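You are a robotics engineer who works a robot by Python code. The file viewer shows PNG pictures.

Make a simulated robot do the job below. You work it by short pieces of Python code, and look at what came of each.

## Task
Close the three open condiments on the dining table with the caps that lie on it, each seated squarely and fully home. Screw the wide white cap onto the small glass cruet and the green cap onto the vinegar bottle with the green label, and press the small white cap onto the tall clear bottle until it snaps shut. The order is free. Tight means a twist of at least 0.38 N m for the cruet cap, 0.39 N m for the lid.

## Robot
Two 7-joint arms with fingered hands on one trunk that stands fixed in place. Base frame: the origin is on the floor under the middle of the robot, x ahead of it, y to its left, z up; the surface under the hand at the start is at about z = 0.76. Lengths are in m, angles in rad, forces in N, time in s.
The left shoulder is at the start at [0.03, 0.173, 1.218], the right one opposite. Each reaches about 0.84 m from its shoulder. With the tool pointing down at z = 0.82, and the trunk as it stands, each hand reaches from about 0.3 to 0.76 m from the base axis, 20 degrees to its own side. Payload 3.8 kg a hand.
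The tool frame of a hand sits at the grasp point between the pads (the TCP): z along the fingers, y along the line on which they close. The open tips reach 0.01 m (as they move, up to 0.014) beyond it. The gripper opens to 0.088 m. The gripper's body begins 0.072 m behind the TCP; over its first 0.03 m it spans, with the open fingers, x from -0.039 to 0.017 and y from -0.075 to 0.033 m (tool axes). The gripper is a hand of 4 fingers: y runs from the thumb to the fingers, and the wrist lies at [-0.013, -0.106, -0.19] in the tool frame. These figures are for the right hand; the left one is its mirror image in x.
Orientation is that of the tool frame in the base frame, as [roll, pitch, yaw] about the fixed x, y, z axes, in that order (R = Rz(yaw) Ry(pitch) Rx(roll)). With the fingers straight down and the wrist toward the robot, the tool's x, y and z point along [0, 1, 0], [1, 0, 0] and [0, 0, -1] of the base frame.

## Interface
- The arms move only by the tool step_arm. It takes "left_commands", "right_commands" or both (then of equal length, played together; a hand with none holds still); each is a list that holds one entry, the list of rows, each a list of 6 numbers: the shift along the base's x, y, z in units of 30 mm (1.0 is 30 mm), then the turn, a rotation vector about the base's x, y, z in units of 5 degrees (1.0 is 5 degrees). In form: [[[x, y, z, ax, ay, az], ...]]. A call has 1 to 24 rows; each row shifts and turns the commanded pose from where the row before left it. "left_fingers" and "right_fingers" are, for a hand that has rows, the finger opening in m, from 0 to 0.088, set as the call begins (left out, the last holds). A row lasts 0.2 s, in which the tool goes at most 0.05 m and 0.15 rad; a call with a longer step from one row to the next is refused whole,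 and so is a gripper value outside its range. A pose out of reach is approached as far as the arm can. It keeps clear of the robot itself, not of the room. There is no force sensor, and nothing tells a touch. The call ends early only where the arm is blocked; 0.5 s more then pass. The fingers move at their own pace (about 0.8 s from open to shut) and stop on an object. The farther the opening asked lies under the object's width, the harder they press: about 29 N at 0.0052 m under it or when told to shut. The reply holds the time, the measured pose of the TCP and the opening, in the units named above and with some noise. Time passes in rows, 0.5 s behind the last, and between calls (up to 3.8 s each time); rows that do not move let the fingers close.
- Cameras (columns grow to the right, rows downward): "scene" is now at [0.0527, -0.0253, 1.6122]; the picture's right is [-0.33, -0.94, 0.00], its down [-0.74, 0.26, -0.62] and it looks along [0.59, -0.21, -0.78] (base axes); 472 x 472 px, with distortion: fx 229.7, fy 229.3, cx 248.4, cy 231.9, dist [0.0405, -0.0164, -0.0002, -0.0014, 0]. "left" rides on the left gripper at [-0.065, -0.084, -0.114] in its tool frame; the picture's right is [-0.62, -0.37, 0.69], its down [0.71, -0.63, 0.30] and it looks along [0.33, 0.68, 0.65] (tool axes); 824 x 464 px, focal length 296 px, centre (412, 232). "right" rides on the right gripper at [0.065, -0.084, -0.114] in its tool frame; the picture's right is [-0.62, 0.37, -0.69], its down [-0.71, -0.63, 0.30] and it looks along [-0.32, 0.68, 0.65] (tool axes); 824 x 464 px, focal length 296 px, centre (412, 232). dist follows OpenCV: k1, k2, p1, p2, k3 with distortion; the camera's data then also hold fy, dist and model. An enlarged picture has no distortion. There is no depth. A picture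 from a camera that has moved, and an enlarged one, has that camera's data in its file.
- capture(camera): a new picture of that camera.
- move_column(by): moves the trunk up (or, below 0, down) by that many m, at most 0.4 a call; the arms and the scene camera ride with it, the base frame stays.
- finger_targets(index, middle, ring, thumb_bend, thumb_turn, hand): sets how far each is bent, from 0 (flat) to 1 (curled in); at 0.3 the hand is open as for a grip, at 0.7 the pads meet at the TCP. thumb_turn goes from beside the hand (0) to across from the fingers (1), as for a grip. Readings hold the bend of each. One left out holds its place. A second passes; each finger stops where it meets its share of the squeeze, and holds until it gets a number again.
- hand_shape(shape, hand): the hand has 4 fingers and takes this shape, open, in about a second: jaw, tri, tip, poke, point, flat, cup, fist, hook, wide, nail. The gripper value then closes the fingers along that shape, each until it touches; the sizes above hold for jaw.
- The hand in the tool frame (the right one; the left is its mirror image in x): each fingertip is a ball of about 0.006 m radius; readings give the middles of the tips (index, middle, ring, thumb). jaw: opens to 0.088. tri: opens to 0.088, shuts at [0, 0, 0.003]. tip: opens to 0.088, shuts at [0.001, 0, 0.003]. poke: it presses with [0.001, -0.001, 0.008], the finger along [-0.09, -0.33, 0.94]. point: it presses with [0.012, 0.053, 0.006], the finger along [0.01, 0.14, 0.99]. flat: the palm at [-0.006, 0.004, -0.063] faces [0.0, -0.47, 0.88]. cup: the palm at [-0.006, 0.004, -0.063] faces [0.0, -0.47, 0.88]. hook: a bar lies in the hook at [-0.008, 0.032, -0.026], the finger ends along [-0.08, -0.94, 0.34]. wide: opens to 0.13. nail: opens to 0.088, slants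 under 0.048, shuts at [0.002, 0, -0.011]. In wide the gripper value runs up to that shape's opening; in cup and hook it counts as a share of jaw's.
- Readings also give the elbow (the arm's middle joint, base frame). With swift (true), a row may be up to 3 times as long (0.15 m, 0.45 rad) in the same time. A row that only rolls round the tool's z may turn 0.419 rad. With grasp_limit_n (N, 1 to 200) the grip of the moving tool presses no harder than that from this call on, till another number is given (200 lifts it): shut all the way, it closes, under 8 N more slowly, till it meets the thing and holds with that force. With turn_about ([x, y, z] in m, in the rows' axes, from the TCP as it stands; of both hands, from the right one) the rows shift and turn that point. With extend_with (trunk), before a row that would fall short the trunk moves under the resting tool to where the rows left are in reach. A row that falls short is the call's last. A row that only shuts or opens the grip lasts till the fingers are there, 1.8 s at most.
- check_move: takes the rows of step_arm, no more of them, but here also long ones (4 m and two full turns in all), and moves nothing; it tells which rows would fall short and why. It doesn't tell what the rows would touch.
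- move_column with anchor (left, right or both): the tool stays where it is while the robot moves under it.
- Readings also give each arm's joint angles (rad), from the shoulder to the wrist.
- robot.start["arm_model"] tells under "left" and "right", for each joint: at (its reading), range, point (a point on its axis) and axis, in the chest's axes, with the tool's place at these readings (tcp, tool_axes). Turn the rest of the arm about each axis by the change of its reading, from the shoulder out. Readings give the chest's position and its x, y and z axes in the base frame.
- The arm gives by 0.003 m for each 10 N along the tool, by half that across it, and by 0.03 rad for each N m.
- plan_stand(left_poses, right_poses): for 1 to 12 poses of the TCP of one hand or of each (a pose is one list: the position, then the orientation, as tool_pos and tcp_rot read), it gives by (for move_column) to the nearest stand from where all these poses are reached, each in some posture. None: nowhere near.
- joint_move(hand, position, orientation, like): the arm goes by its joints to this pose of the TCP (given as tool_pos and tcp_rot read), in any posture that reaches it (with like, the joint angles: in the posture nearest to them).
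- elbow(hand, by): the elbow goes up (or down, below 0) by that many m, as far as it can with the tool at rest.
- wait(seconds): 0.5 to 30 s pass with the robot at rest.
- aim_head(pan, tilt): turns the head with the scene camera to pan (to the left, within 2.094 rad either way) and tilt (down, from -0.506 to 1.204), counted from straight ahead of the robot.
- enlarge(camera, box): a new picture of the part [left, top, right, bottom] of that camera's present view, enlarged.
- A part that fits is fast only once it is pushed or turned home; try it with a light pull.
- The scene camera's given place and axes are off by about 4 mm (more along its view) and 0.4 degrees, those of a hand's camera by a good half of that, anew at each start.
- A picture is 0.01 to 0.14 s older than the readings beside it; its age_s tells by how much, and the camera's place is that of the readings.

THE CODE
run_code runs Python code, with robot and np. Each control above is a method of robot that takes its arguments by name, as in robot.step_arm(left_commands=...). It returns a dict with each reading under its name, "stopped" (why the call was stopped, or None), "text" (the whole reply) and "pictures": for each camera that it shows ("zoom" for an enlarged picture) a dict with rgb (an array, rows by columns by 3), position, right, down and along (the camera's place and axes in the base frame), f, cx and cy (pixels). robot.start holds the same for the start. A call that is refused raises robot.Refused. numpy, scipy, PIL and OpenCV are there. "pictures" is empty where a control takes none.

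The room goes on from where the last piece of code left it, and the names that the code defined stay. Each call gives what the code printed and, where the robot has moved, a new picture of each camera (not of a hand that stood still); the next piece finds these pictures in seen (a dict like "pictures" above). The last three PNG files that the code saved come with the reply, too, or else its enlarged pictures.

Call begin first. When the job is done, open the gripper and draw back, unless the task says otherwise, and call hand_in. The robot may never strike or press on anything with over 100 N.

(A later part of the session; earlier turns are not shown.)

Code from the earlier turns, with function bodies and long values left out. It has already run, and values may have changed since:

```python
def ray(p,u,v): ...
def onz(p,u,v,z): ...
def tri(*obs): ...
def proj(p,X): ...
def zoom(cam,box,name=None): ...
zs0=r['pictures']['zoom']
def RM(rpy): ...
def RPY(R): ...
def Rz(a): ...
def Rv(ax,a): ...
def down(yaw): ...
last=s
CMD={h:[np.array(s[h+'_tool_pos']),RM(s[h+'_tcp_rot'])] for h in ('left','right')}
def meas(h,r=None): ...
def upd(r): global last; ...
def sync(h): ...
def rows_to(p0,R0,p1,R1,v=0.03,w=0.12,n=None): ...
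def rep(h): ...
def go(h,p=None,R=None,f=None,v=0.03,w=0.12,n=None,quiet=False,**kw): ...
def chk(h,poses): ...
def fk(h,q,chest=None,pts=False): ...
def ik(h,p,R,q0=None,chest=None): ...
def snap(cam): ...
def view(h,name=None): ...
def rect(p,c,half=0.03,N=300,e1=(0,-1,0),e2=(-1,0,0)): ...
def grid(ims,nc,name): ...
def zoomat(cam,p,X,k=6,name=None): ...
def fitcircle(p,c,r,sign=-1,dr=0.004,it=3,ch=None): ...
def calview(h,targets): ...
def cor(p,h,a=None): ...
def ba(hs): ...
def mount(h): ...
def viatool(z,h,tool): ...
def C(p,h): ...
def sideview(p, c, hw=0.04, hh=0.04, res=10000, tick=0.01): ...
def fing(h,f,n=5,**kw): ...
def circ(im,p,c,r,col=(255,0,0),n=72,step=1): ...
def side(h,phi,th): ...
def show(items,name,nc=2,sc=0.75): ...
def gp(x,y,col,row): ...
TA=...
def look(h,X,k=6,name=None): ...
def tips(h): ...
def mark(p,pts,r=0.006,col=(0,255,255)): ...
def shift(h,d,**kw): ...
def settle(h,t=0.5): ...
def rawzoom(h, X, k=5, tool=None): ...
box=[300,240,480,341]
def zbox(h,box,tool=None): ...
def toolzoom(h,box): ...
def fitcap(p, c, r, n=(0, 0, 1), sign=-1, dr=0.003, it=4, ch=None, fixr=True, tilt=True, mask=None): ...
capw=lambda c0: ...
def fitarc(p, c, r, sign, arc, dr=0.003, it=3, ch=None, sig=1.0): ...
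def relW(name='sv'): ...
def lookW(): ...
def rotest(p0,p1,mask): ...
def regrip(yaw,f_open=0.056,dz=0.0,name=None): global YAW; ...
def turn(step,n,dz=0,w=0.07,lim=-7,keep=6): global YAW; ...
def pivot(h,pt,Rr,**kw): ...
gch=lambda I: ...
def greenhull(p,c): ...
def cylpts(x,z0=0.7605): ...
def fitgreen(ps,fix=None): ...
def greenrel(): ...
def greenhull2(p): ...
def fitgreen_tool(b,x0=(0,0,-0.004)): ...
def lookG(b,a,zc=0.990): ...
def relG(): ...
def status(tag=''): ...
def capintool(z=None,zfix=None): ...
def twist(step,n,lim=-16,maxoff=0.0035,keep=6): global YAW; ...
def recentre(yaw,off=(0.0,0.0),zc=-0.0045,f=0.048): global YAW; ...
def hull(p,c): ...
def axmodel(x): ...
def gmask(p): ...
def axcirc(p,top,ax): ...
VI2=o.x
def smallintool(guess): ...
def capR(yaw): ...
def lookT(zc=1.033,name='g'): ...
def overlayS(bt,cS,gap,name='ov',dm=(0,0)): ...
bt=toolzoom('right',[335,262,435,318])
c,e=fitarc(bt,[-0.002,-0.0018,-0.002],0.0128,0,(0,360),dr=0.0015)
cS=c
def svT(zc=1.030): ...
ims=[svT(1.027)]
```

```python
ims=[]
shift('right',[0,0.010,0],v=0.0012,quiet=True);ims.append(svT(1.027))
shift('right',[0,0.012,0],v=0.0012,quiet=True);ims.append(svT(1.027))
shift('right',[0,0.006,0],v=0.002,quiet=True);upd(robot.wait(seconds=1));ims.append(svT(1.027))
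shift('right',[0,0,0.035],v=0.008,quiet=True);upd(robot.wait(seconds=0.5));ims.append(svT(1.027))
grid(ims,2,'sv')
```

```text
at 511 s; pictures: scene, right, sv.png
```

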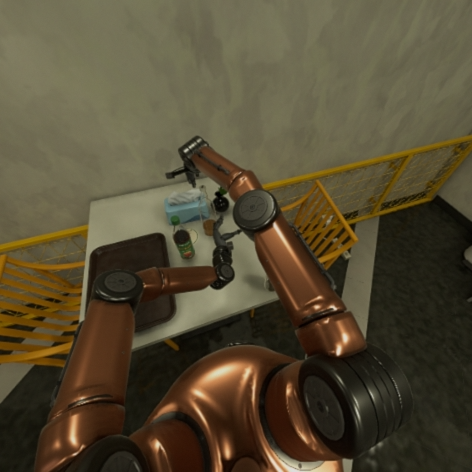

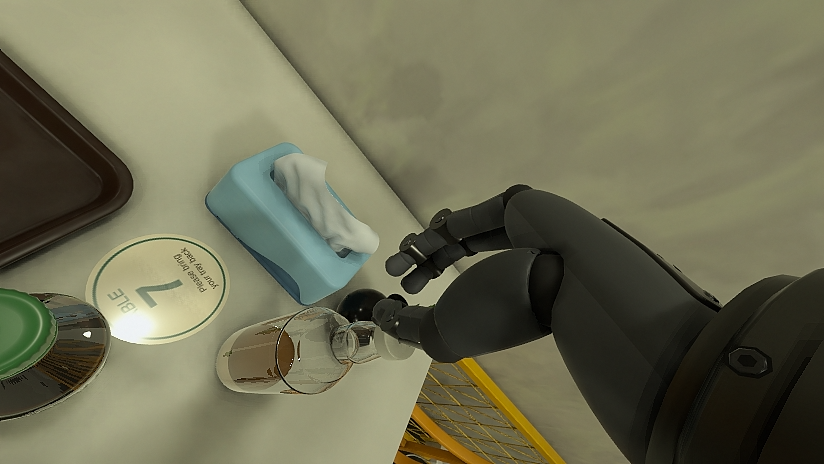

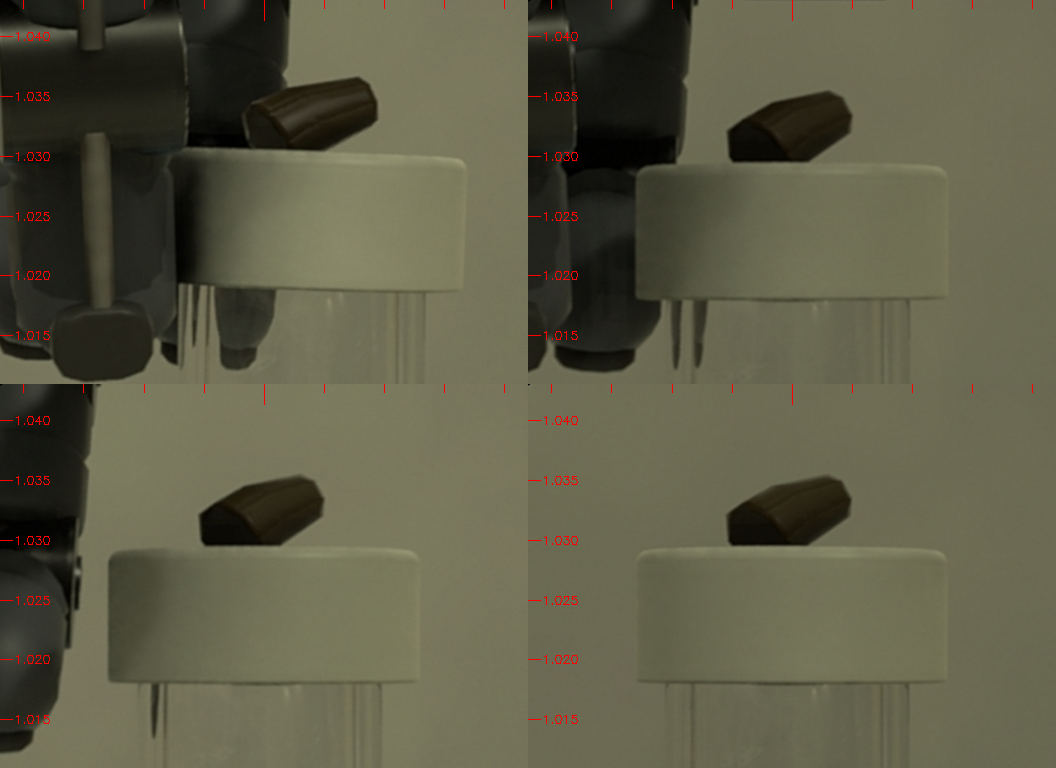

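```python
fing('right',0.04,4)
RT=down(3)
go('right',[0.7485,-0.0888,1.062],RT,v=0.008);settle('right')
bt=toolzoom('right',box);c,tl,e=fitcap(bt,[0,0,0.031],0.0128,tilt=False,dr=0.003,it=5);print(c,e)
c2,e2=fitarc(bt,[0,0,0.031],0.0128,0,(0,360),dr=0.003);print(c2,e2)
show([(bt,[(c,0.0128)])],'g',nc=1,sc=1)
fing('right',0.002,7,grasp_limit_n=10)
a,b=lookT(1.04,'g2')
```

```text
right ask 0.04 gap 0.0399 [[0.0066, 0.0257, 0.0029], [-0.0067, 0.0261, 0.0031], [-0.0208, -0.0062, -0.0462], [-0.0004, -0.0268, 0.0015]] [0.52, 0.52, 0.95, 0.5, 1.0]
right pos [ 0.7482 -0.0883  1.0593] err mm [-0.3  0.5 -2.7] rot err mrad [ 2.  -0.5 -5.2] gap 0.0399 q [0.066, 1.379, 0.803, 0.539, -1.375, 0.89, 0.407]
right pos [ 0.7482 -0.0882  1.0593] err mm [-0.3  0.6 -2.7] rot err mrad [ 2.  -0.5 -5.2] gap 0.0399 q [0.066, 1.381, 0.803, 0.539, -1.375, 0.89, 0.407]
[ 0.0011 -0.0005  0.0272] 0.03875665182333059
[-0.0007  0.0021  0.031 ] 0.21332655016871507
right ask 0.002 gap 0.002 [[0.0069, 0.0063, 0.0032], [-0.007, 0.007, 0.0038], [-0.0208, -0.0062, -0.0462], [0.0, -0.0077, 0.002]] [0.69, 0.69, 0.95, 0.69, 1.0]
at 517 s; pictures: scene, right, g.png, g2.png
```

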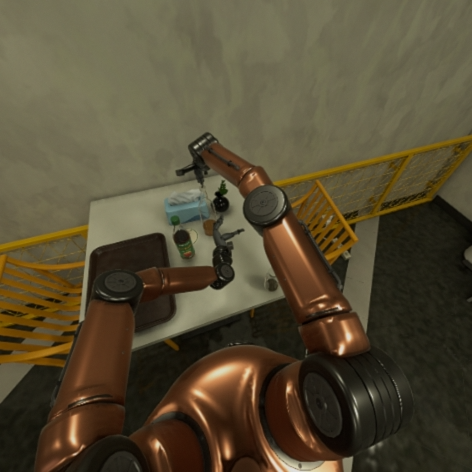

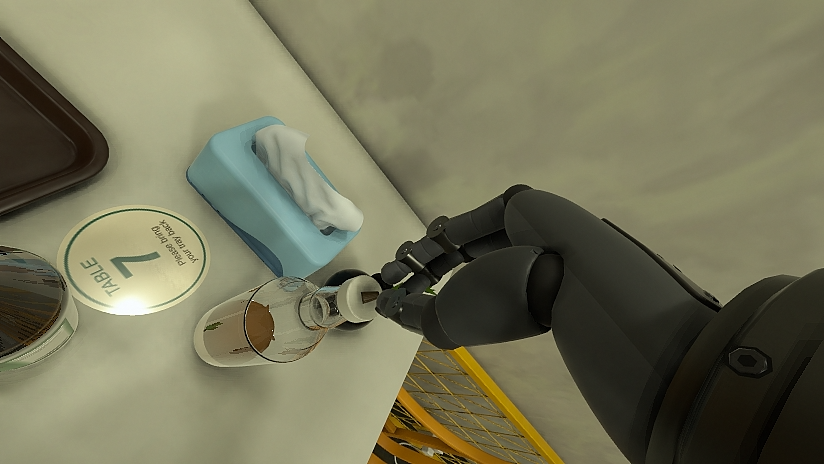

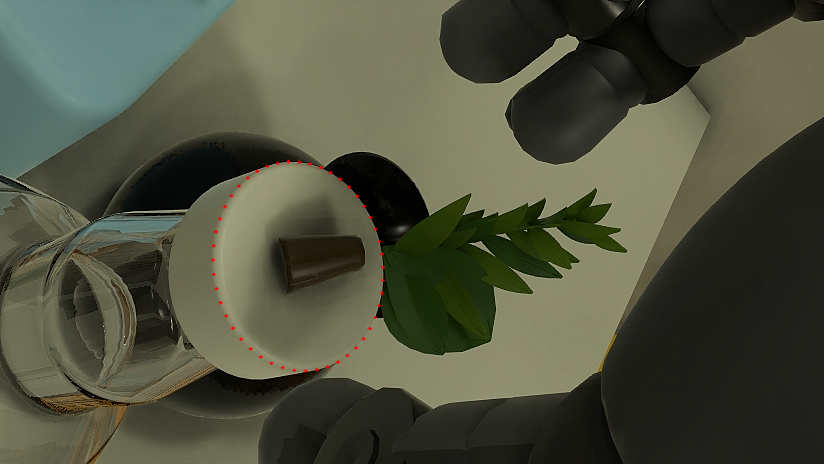

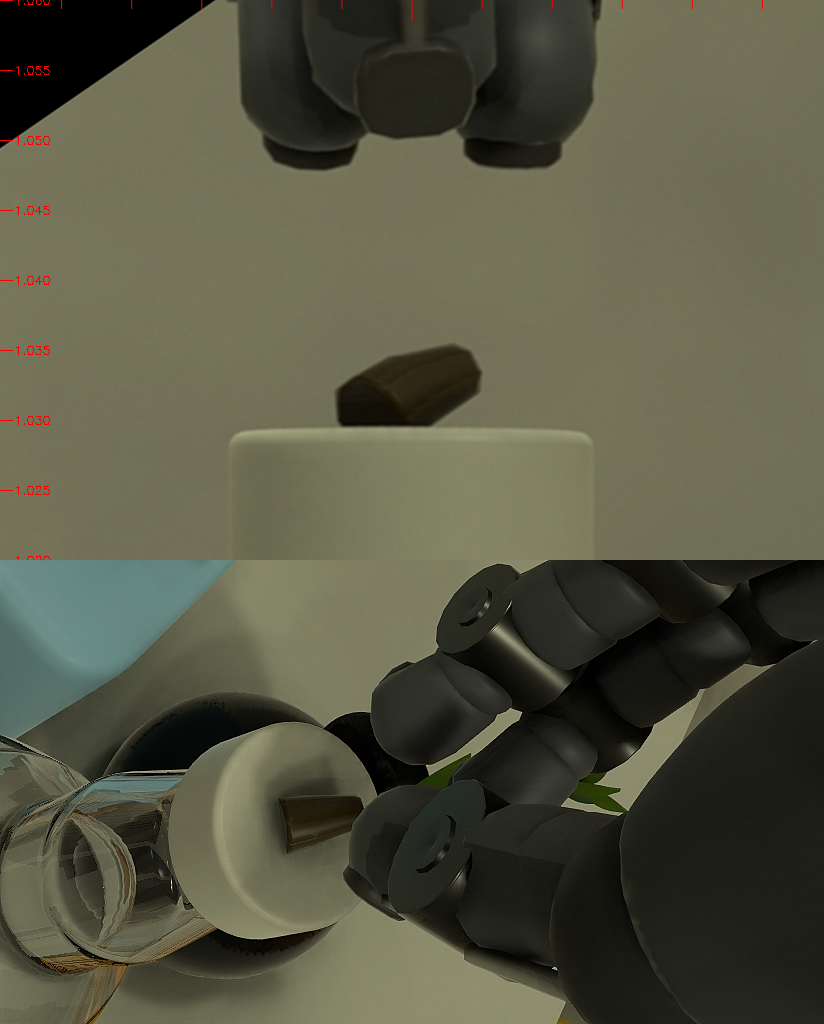

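```python
fing('right',0.0,3,grasp_limit_n=10)
shift('right',[-0.001,0.0003,-0.012],v=0.003,quiet=True)
ims=[]
def pstep(dz):
    shift('right',[0,0,-dz],n=2,quiet=True);upd(robot.wait(seconds=0.5))
    print(round(CMD['right'][0][2],4),meas('right')[0],np.round((meas('right')[0]-CMD['right'][0])*1e3,1),np.round(np.array(last['right_fingertips'])[[0,1,3]]*1e3,1).tolist());ims.append(svT(1.03))
for i in range(6): pstep(0.002)
grid(ims,3,'sv')
```

```text
right ask 0.0 gap 0.0 [[0.007, 0.0021, 0.0025], [-0.0081, 0.0019, 0.0032], [-0.0206, -0.0064, -0.0501], [0.0004, -0.0018, 0.0011]] [0.71, 0.71, 0.98, 0.7, 1.0]
1.048 [ 0.7484 -0.0873  1.0468] [ 0.9  1.2 -1.2] [[7.0, 2.1, 2.5], [-6.4, 1.4, 2.9], [-0.5, -2.6, 2.0]]
1.046 [ 0.7475 -0.0878  1.044 ] [ 0.   0.7 -2. ] [[7.0, 2.1, 2.5], [-6.4, 1.4, 2.9], [-0.5, -2.6, 2.0]]
1.044 [ 0.7475 -0.0873  1.0434] [ 0.   1.2 -0.6] [[7.0, 2.1, 2.5], [-7.1, 0.3, 2.1], [-0.5, -2.6, 2.0]]
1.042 [ 0.7475 -0.088   1.0413] [ 0.   0.5 -0.7] [[7.7, 1.6, 2.9], [-7.0, 2.0, 2.9], [0.3, -2.5, 1.5]]
1.04 [ 0.747  -0.0869  1.0407] [-0.5  1.6  0.7] [[7.5, 1.8, 3.9], [-7.0, 2.0, 2.9], [0.3, -2.5, 1.5]]
1.038 [ 0.7457 -0.0871  1.039 ] [-1.8  1.4  1. ] [[7.5, 1.8, 3.9], [-6.9, 2.6, 2.4], [0.3, -2.5, 1.5]]
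at 527 s; pictures: scene, right, sv.png
```

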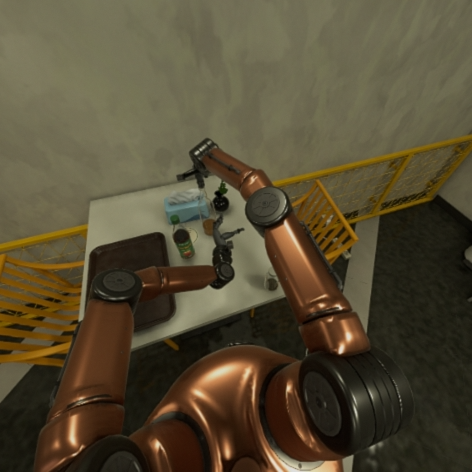

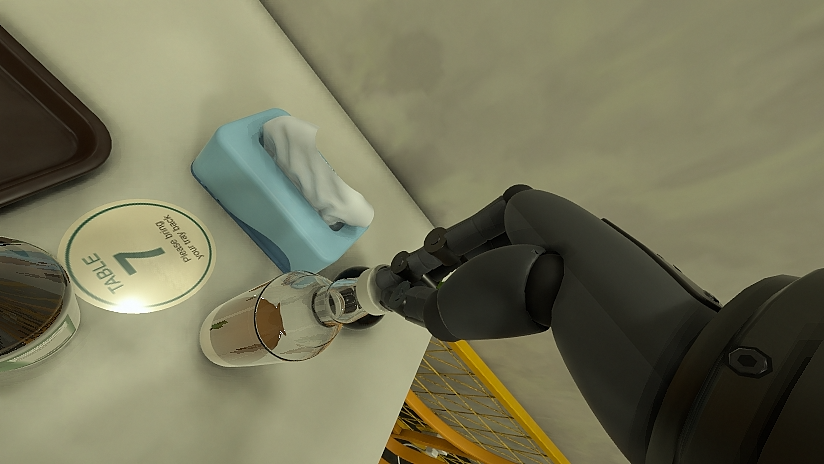

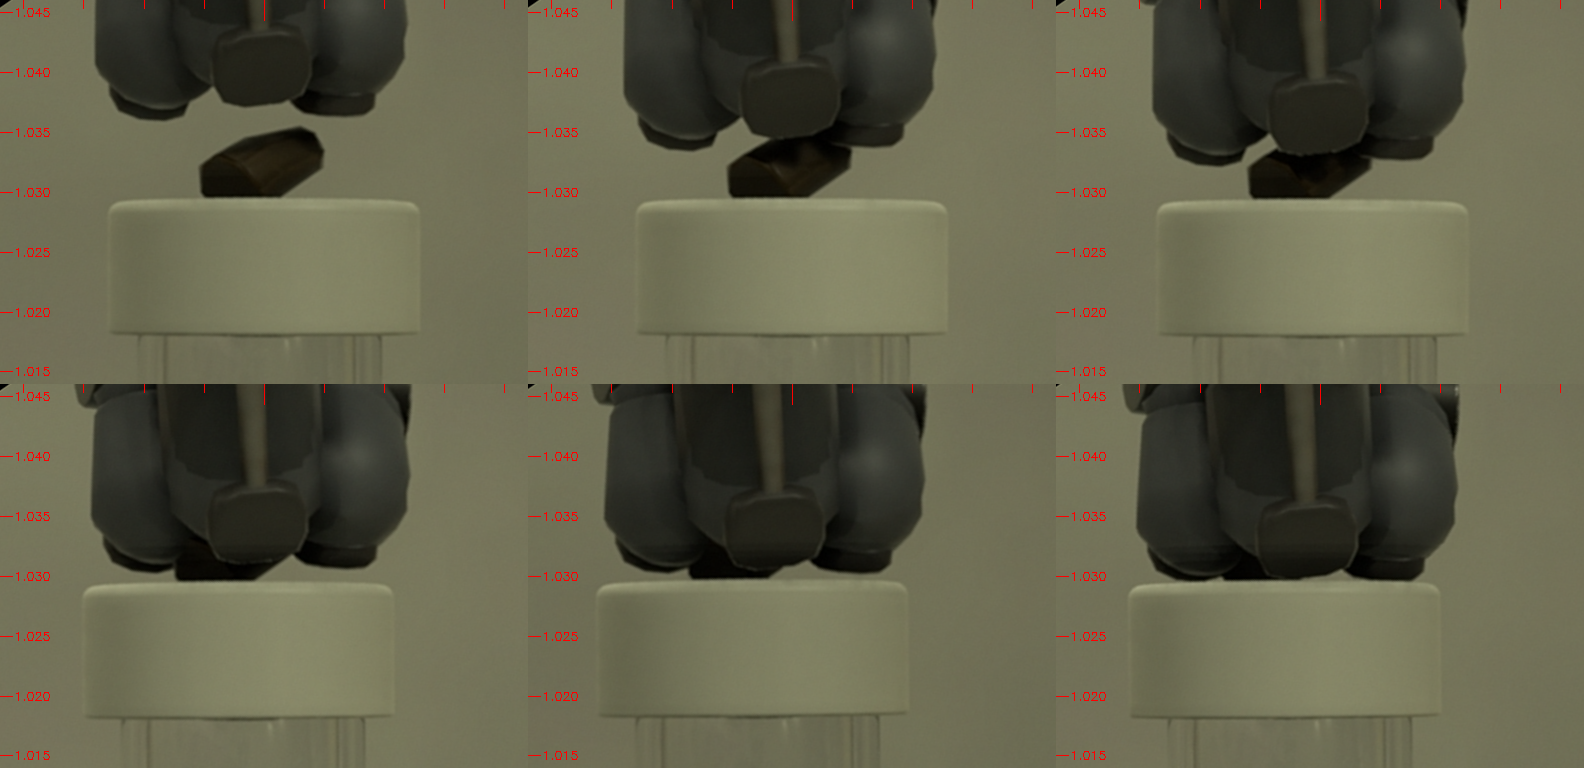

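```python
shift('right',[0,-0.0015,0],n=2,quiet=True)
ims=[]
for i in range(4): pstep(0.002)
grid(ims,2,'sv');zoom('right',box,'g');
```

```text
1.036 [ 0.747  -0.0892  1.0391] [-0.5  0.8  3.1] [[7.5, 1.8, 3.9], [-7.6, 1.0, 2.0], [0.3, -2.5, 1.5]]
1.034 [ 0.747  -0.0891  1.0391] [-0.5  0.9  5.1] [[7.5, 1.8, 3.9], [-7.6, 1.0, 2.0], [0.3, -2.5, 1.5]]
1.032 [ 0.747  -0.0891  1.039 ] [-0.5  0.9  7. ] [[7.5, 1.8, 3.9], [-7.6, 1.0, 2.0], [0.3, -2.5, 1.5]]
1.03 [ 0.7471 -0.0889  1.039 ] [-0.4  1.1  9. ] [[7.5, 1.8, 3.9], [-7.6, 1.0, 2.0], [0.3, -2.5, 1.5]]
at 532 s; pictures: scene, sv.png, g.png
```

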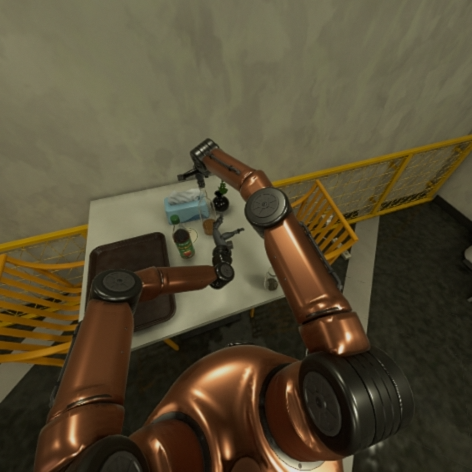

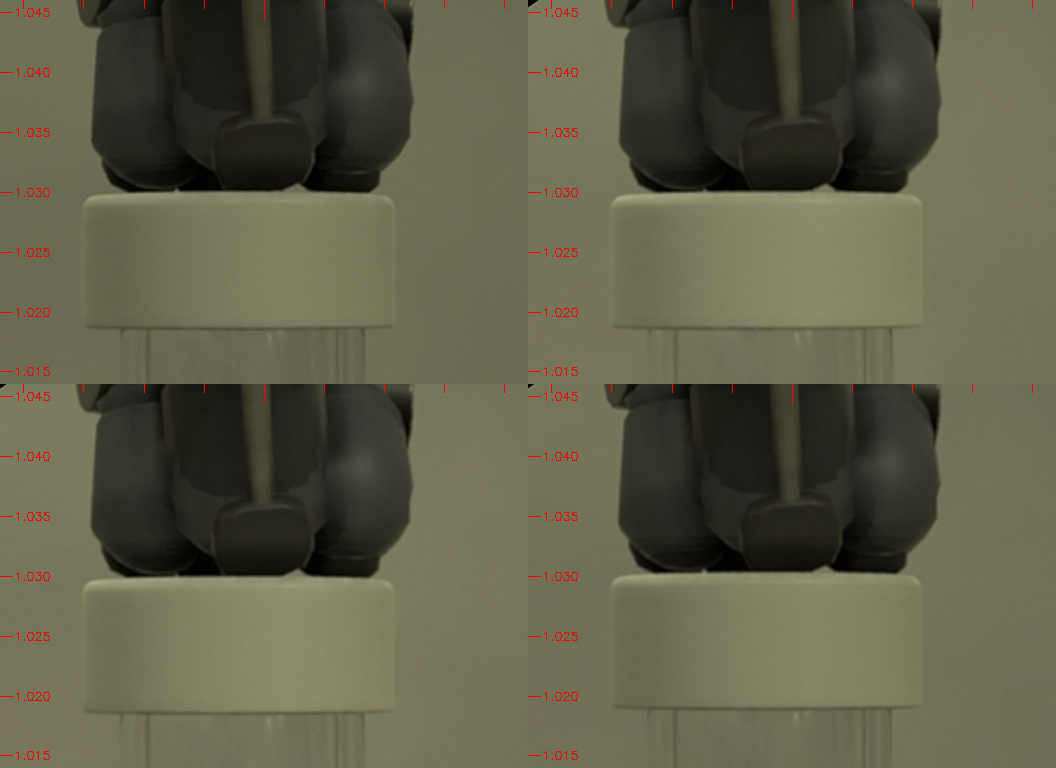

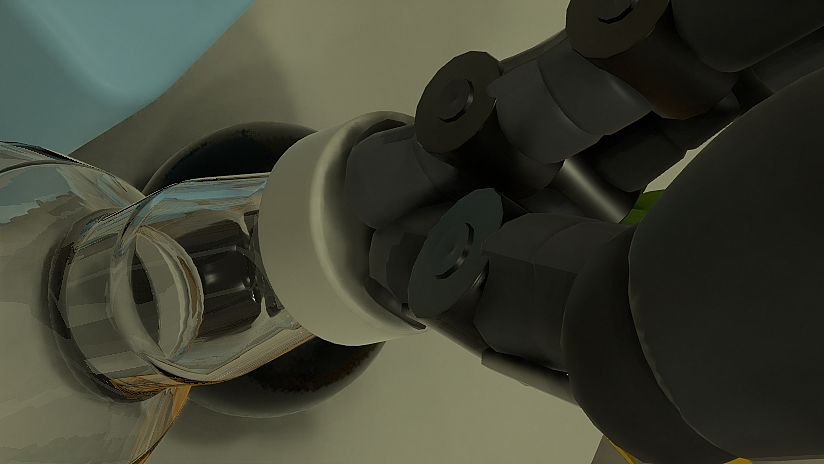

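```python
def svT(zc=1.030,hh=0.016):
    vl=snap('left');a=C(zoomat('left',vl,np.r_[TA[:2],zc],k=6),'left');return sideview(a,np.r_[TA[:2],zc],0.022,hh,12000,0.005)
ims=[]
def pstep(dz):
    r=shift('right',[0,0,-dz],n=2,quiet=True);upd(robot.wait(seconds=0.5))
    print(round(CMD['right'][0][2],4),meas('right')[0],np.round((meas('right')[0]-CMD['right'][0])*1e3,1),last['chest position']);ims.append(svT(1.015,0.025));return r
for i in range(3):
    if pstep(0.002).get('stopped'): break
grid(ims,3,'sv')
```

```text
1.028 [ 0.747  -0.0889  1.0389] [-0.5  1.1 10.9] [-0.0033, 0.0004, 1.2142]
1.026 [ 0.747  -0.0889  1.0389] [-0.5  1.1 12.9] [-0.0017, 0.0001, 1.2145]
1.024 [ 0.747  -0.0889  1.0388] [-0.5  1.1 14.8] [-0.002, 0.0001, 1.2145]
at 535 s; pictures: scene, sv.png
```

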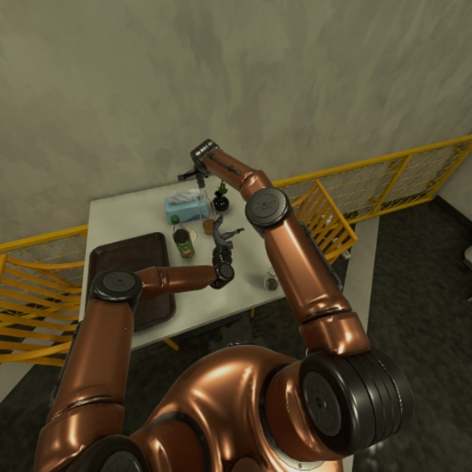

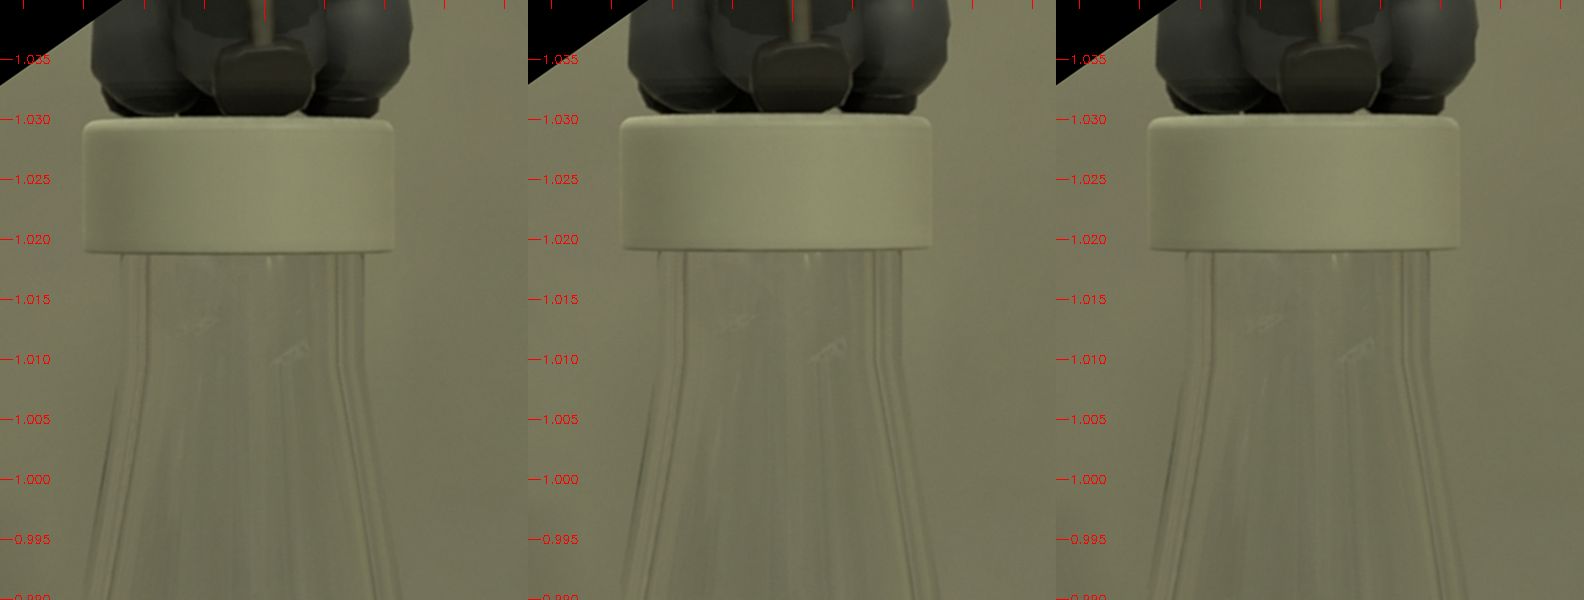

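```python
shift('right',[0,0,0.016],v=0.003,quiet=True)
shift('right',[0,0,0.014],v=0.002,quiet=True)
fing('right',0.044,5,grasp_limit_n=200);settle('right')
ims=[svT(1.015,0.025)]
bt=toolzoom('right',box);c,tl,e=fitcap(bt,[0,0,0.021],0.0128,tilt=False,dr=0.003,it=5);print(c,e)
Rt=CMD['right'][1]
shift('right',Rt@np.array([c[0]-0.0005,c[1],c[2]+0.0015]),v=0.005);settle('right')
bt=toolzoom('right',box);c,tl,e=fitcap(bt,[0,0,-0.001],0.0128,tilt=False,dr=0.003,it=5);print(c,e)
ims.append(svT(1.015,0.025));grid(ims,2,'sv');show([(bt,[(c,0.0128)])],'g',nc=1,sc=1)
```

```text
right ask 0.044 gap 0.0427 [[0.0084, 0.0281, 0.004], [-0.0079, 0.0275, 0.0023], [-0.0213, -0.0059, -0.0469], [0.0002, -0.0296, 0.0018]] [0.5, 0.5, 0.95, 0.52, 1.0]
right pos [ 0.7469 -0.091   1.0525] err mm [-0.6 -1.  -1.5] rot err mrad [ 1.2 -3.5 -4.2] gap 0.0427 q [0.082, 1.374, 0.81, 0.574, -1.396, 0.883, 0.431]
[0.0029 0.0014 0.0193] 0.08569118291033677
right pos [ 0.749  -0.0869  1.0322] err mm [ 0.2  0.7 -1. ] rot err mrad [ 1.2 -3.5 -5.2] gap 0.0427 q [0.073, 1.419, 0.798, 0.532, -1.395, 0.857, 0.421]
right pos [ 0.749  -0.0867  1.0324] err mm [ 0.2  0.9 -0.8] rot err mrad [ 1.2 -3.5 -5.2] gap 0.0427 q [0.073, 1.419, 0.798, 0.532, -1.395, 0.855, 0.421]
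[-0.0012 -0.0004  0.0002] 0.13798118407220683
at 543 s; pictures: scene, right, sv.png, g.png
```

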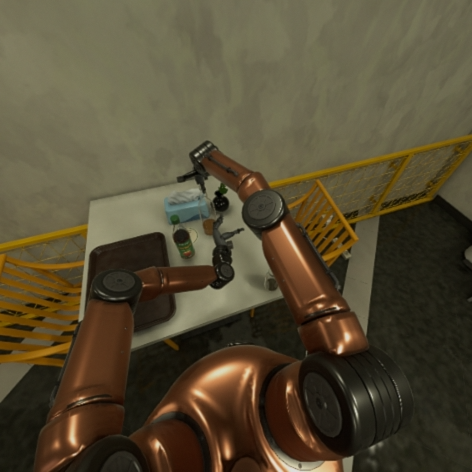

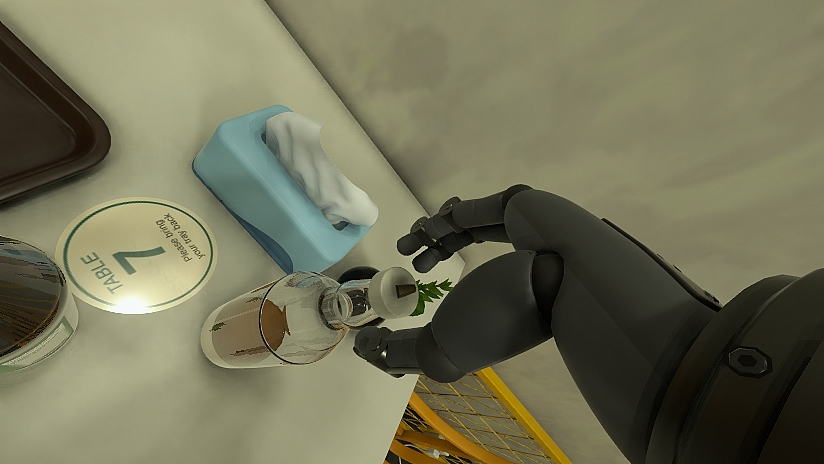

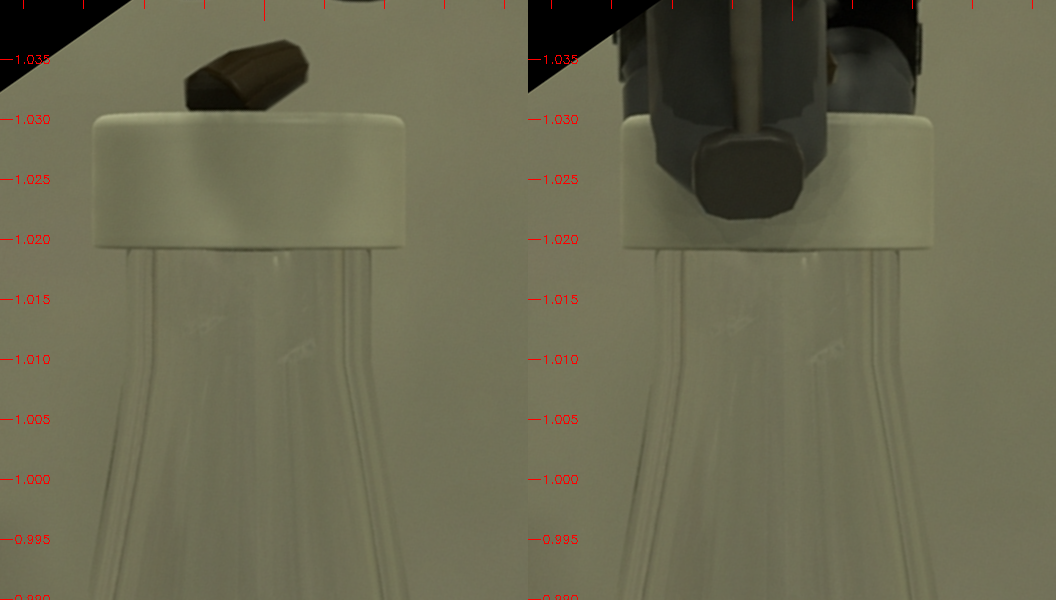

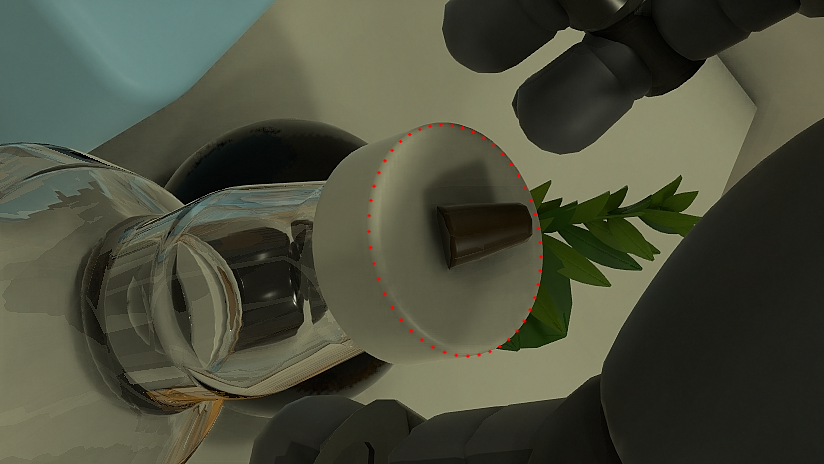

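```python
shift('right',[0,-0.0015,-0.0015],n=2,quiet=True)
fing('right',0.031,3)
fing('right',0.015,6,grasp_limit_n=7)
ims=[svT(1.015,0.025)]
for i in range(2):
    shift('right',[0,0,0.002],n=2,quiet=True);upd(robot.wait(seconds=0.5));rep('right');ims.append(svT(1.015,0.025))
grid(ims,3,'sv')
```

```text
right ask 0.031 gap 0.0319 [[0.0065, 0.0223, 0.0029], [-0.0071, 0.0215, 0.0031], [-0.0211, -0.0054, -0.0474], [-0.0012, -0.0222, 0.0027]] [0.56, 0.56, 0.95, 0.56, 1.0]
right ask 0.015 gap 0.0206 [[0.007, 0.0161, 0.0031], [-0.0074, 0.0158, 0.003], [-0.0211, -0.0047, -0.0536], [0.0, -0.0175, 0.0012]] [0.6, 0.61, 1.0, 0.61, 1.0]
right pos [ 0.7489 -0.0892  1.031 ] err mm [ 0.1 -0.1 -2.7] rot err mrad [ 1.2 -3.5 -4.2] gap 0.0207 q [0.08, 1.414, 0.794, 0.545, -1.393, 0.853, 0.424]
right pos [ 0.7496 -0.089   1.0331] err mm [ 0.8  0.1 -2.6] rot err mrad [ 1.2 -3.5 -5.2] gap 0.0203 q [0.073, 1.415, 0.796, 0.532, -1.389, 0.859, 0.415]
at 550 s; pictures: scene, right, sv.png
```

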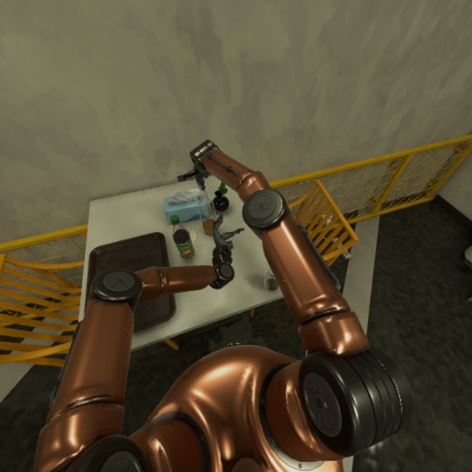

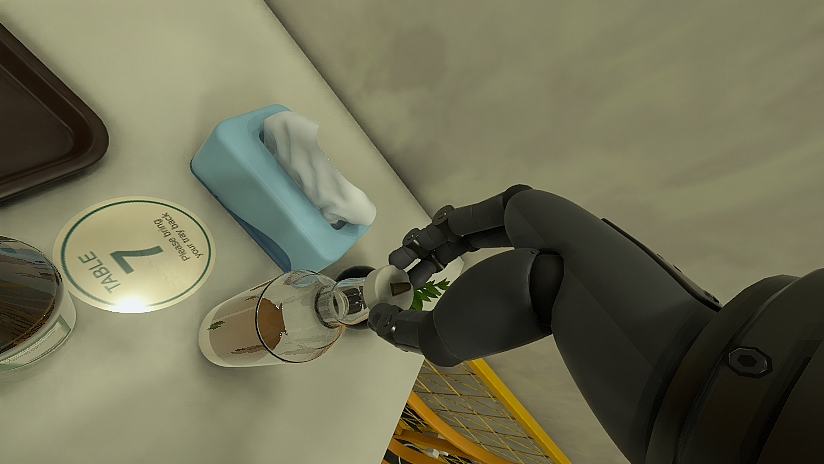

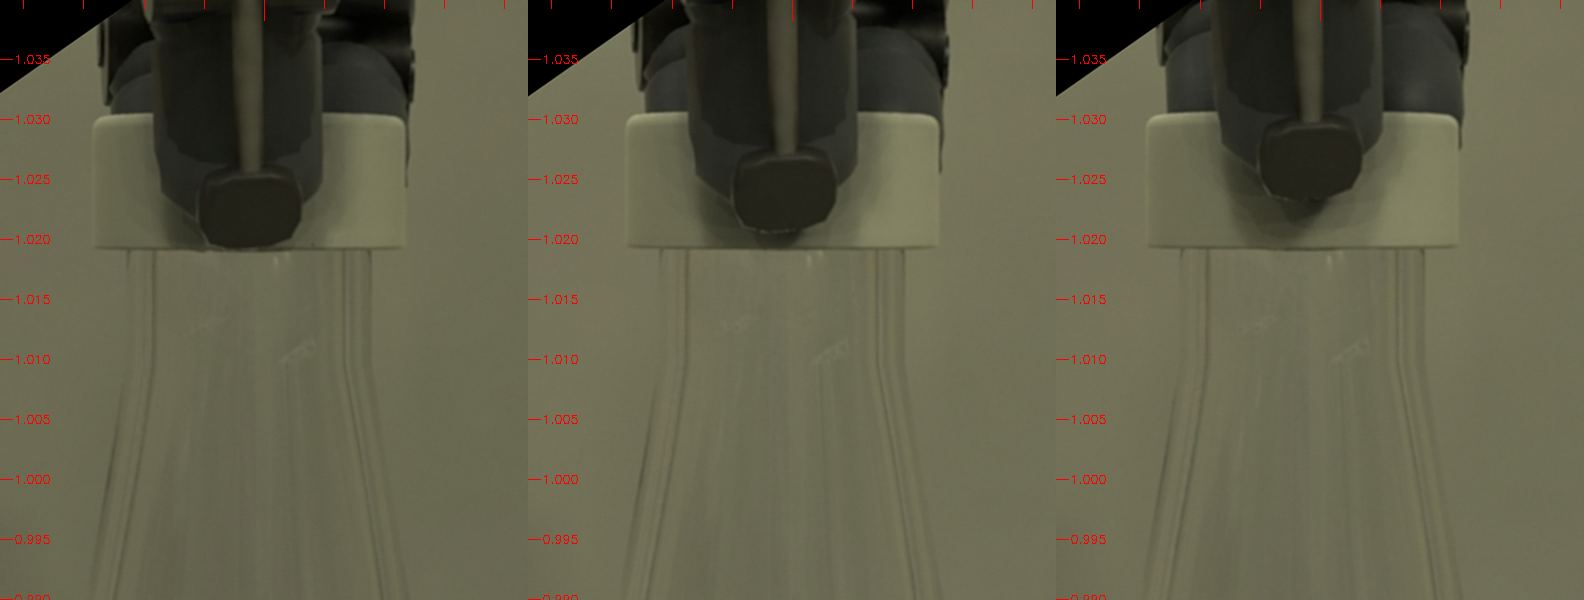

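```python
fing('right',0.06,5,grasp_limit_n=200)
shift('right',[0,0,0.045],v=0.01,quiet=True)
ims=[svT(1.015,0.025)]
go('left',[0.48,-0.03,0.98],side('left',-70,10),v=0.02,quiet=True)
go('right',[0.55,-0.20,1.10],down(10),f=0.088,v=0.025,quiet=True)
go('left',[0.44,0.08,0.98],side('left',-95,15),v=0.025,quiet=True);upd(robot.wait(seconds=1))
vl=C(snap('left'),'left');vr=C(snap('right'),'right')
CRf=np.array([0.398,-0.2483,0.874])
ims=[sideview(look('left',c,6),c,0.025,0.025,10000,0.005) for c in (CRf,VI2,np.r_[TA[:2],1.022])]
grid(ims,3,'final')
zs1=zoom('scene',[155,170,295,310])
grid([zs0['rgb'],zs1['rgb']],2,'cmp')
```

```text
right ask 0.06 gap 0.0585 [[0.0072, 0.0367, 0.0036], [-0.0063, 0.036, 0.0035], [-0.0206, -0.0059, -0.0471], [-0.0004, -0.0362, 0.0018]] [0.43, 0.43, 0.95, 0.43, 0.99]
at 566 s; pictures: scene, right, left, final.png, cmp.png
```

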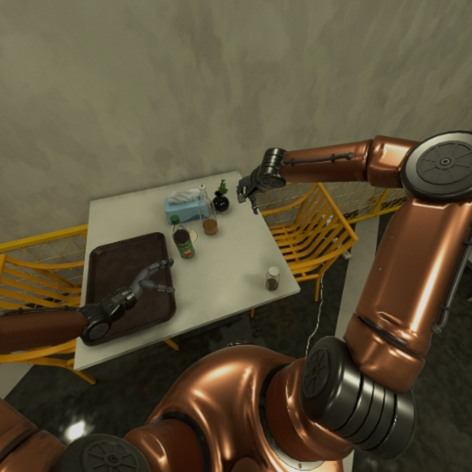

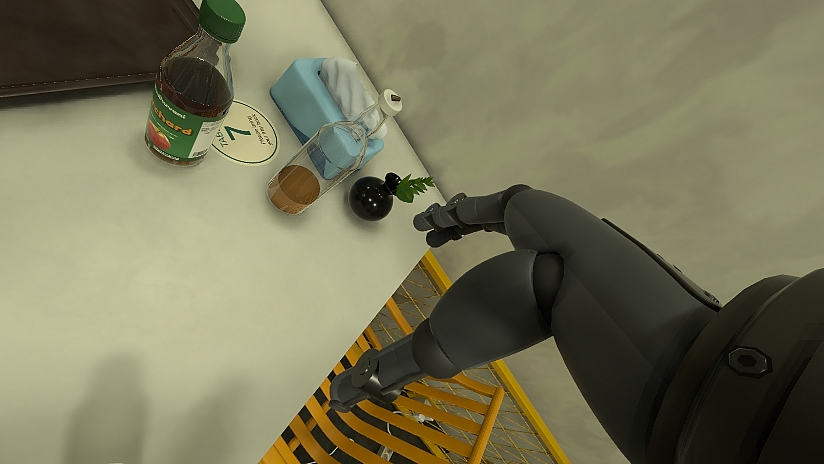

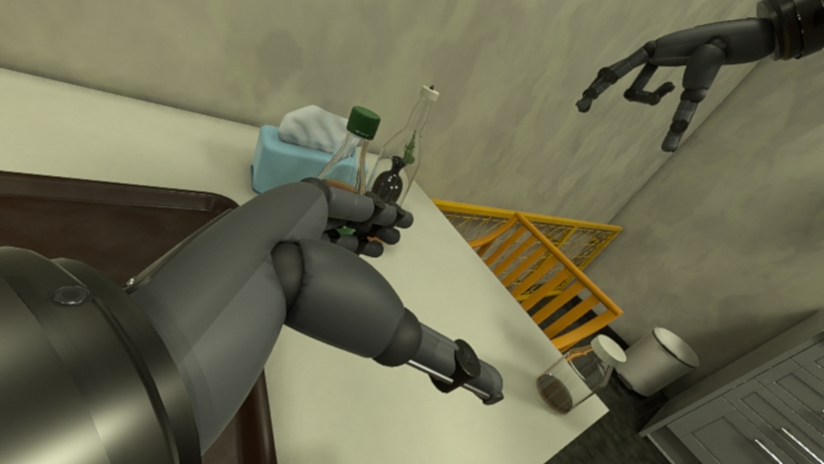

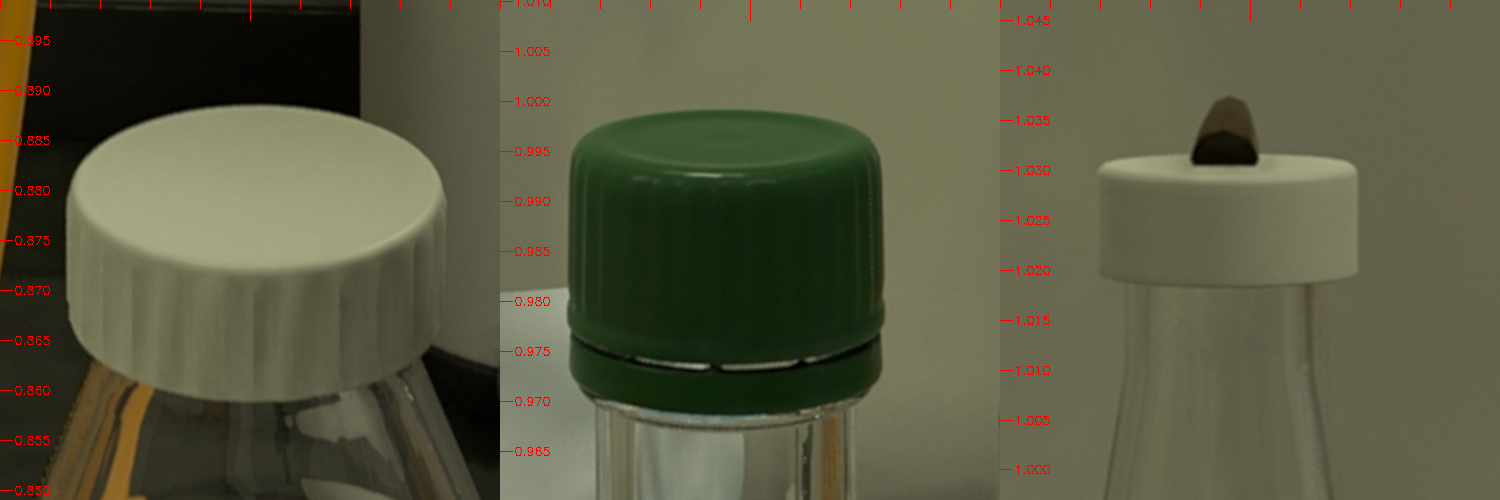

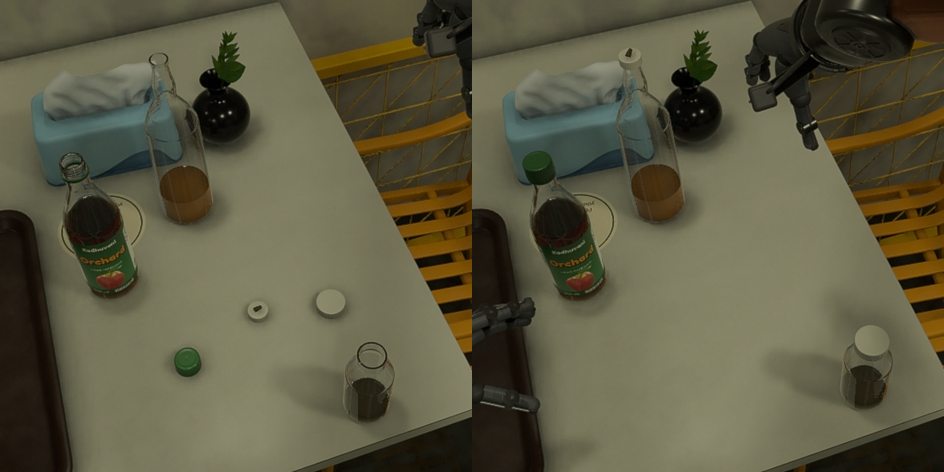

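Request:
hand_in()

```text
Handed in.
```

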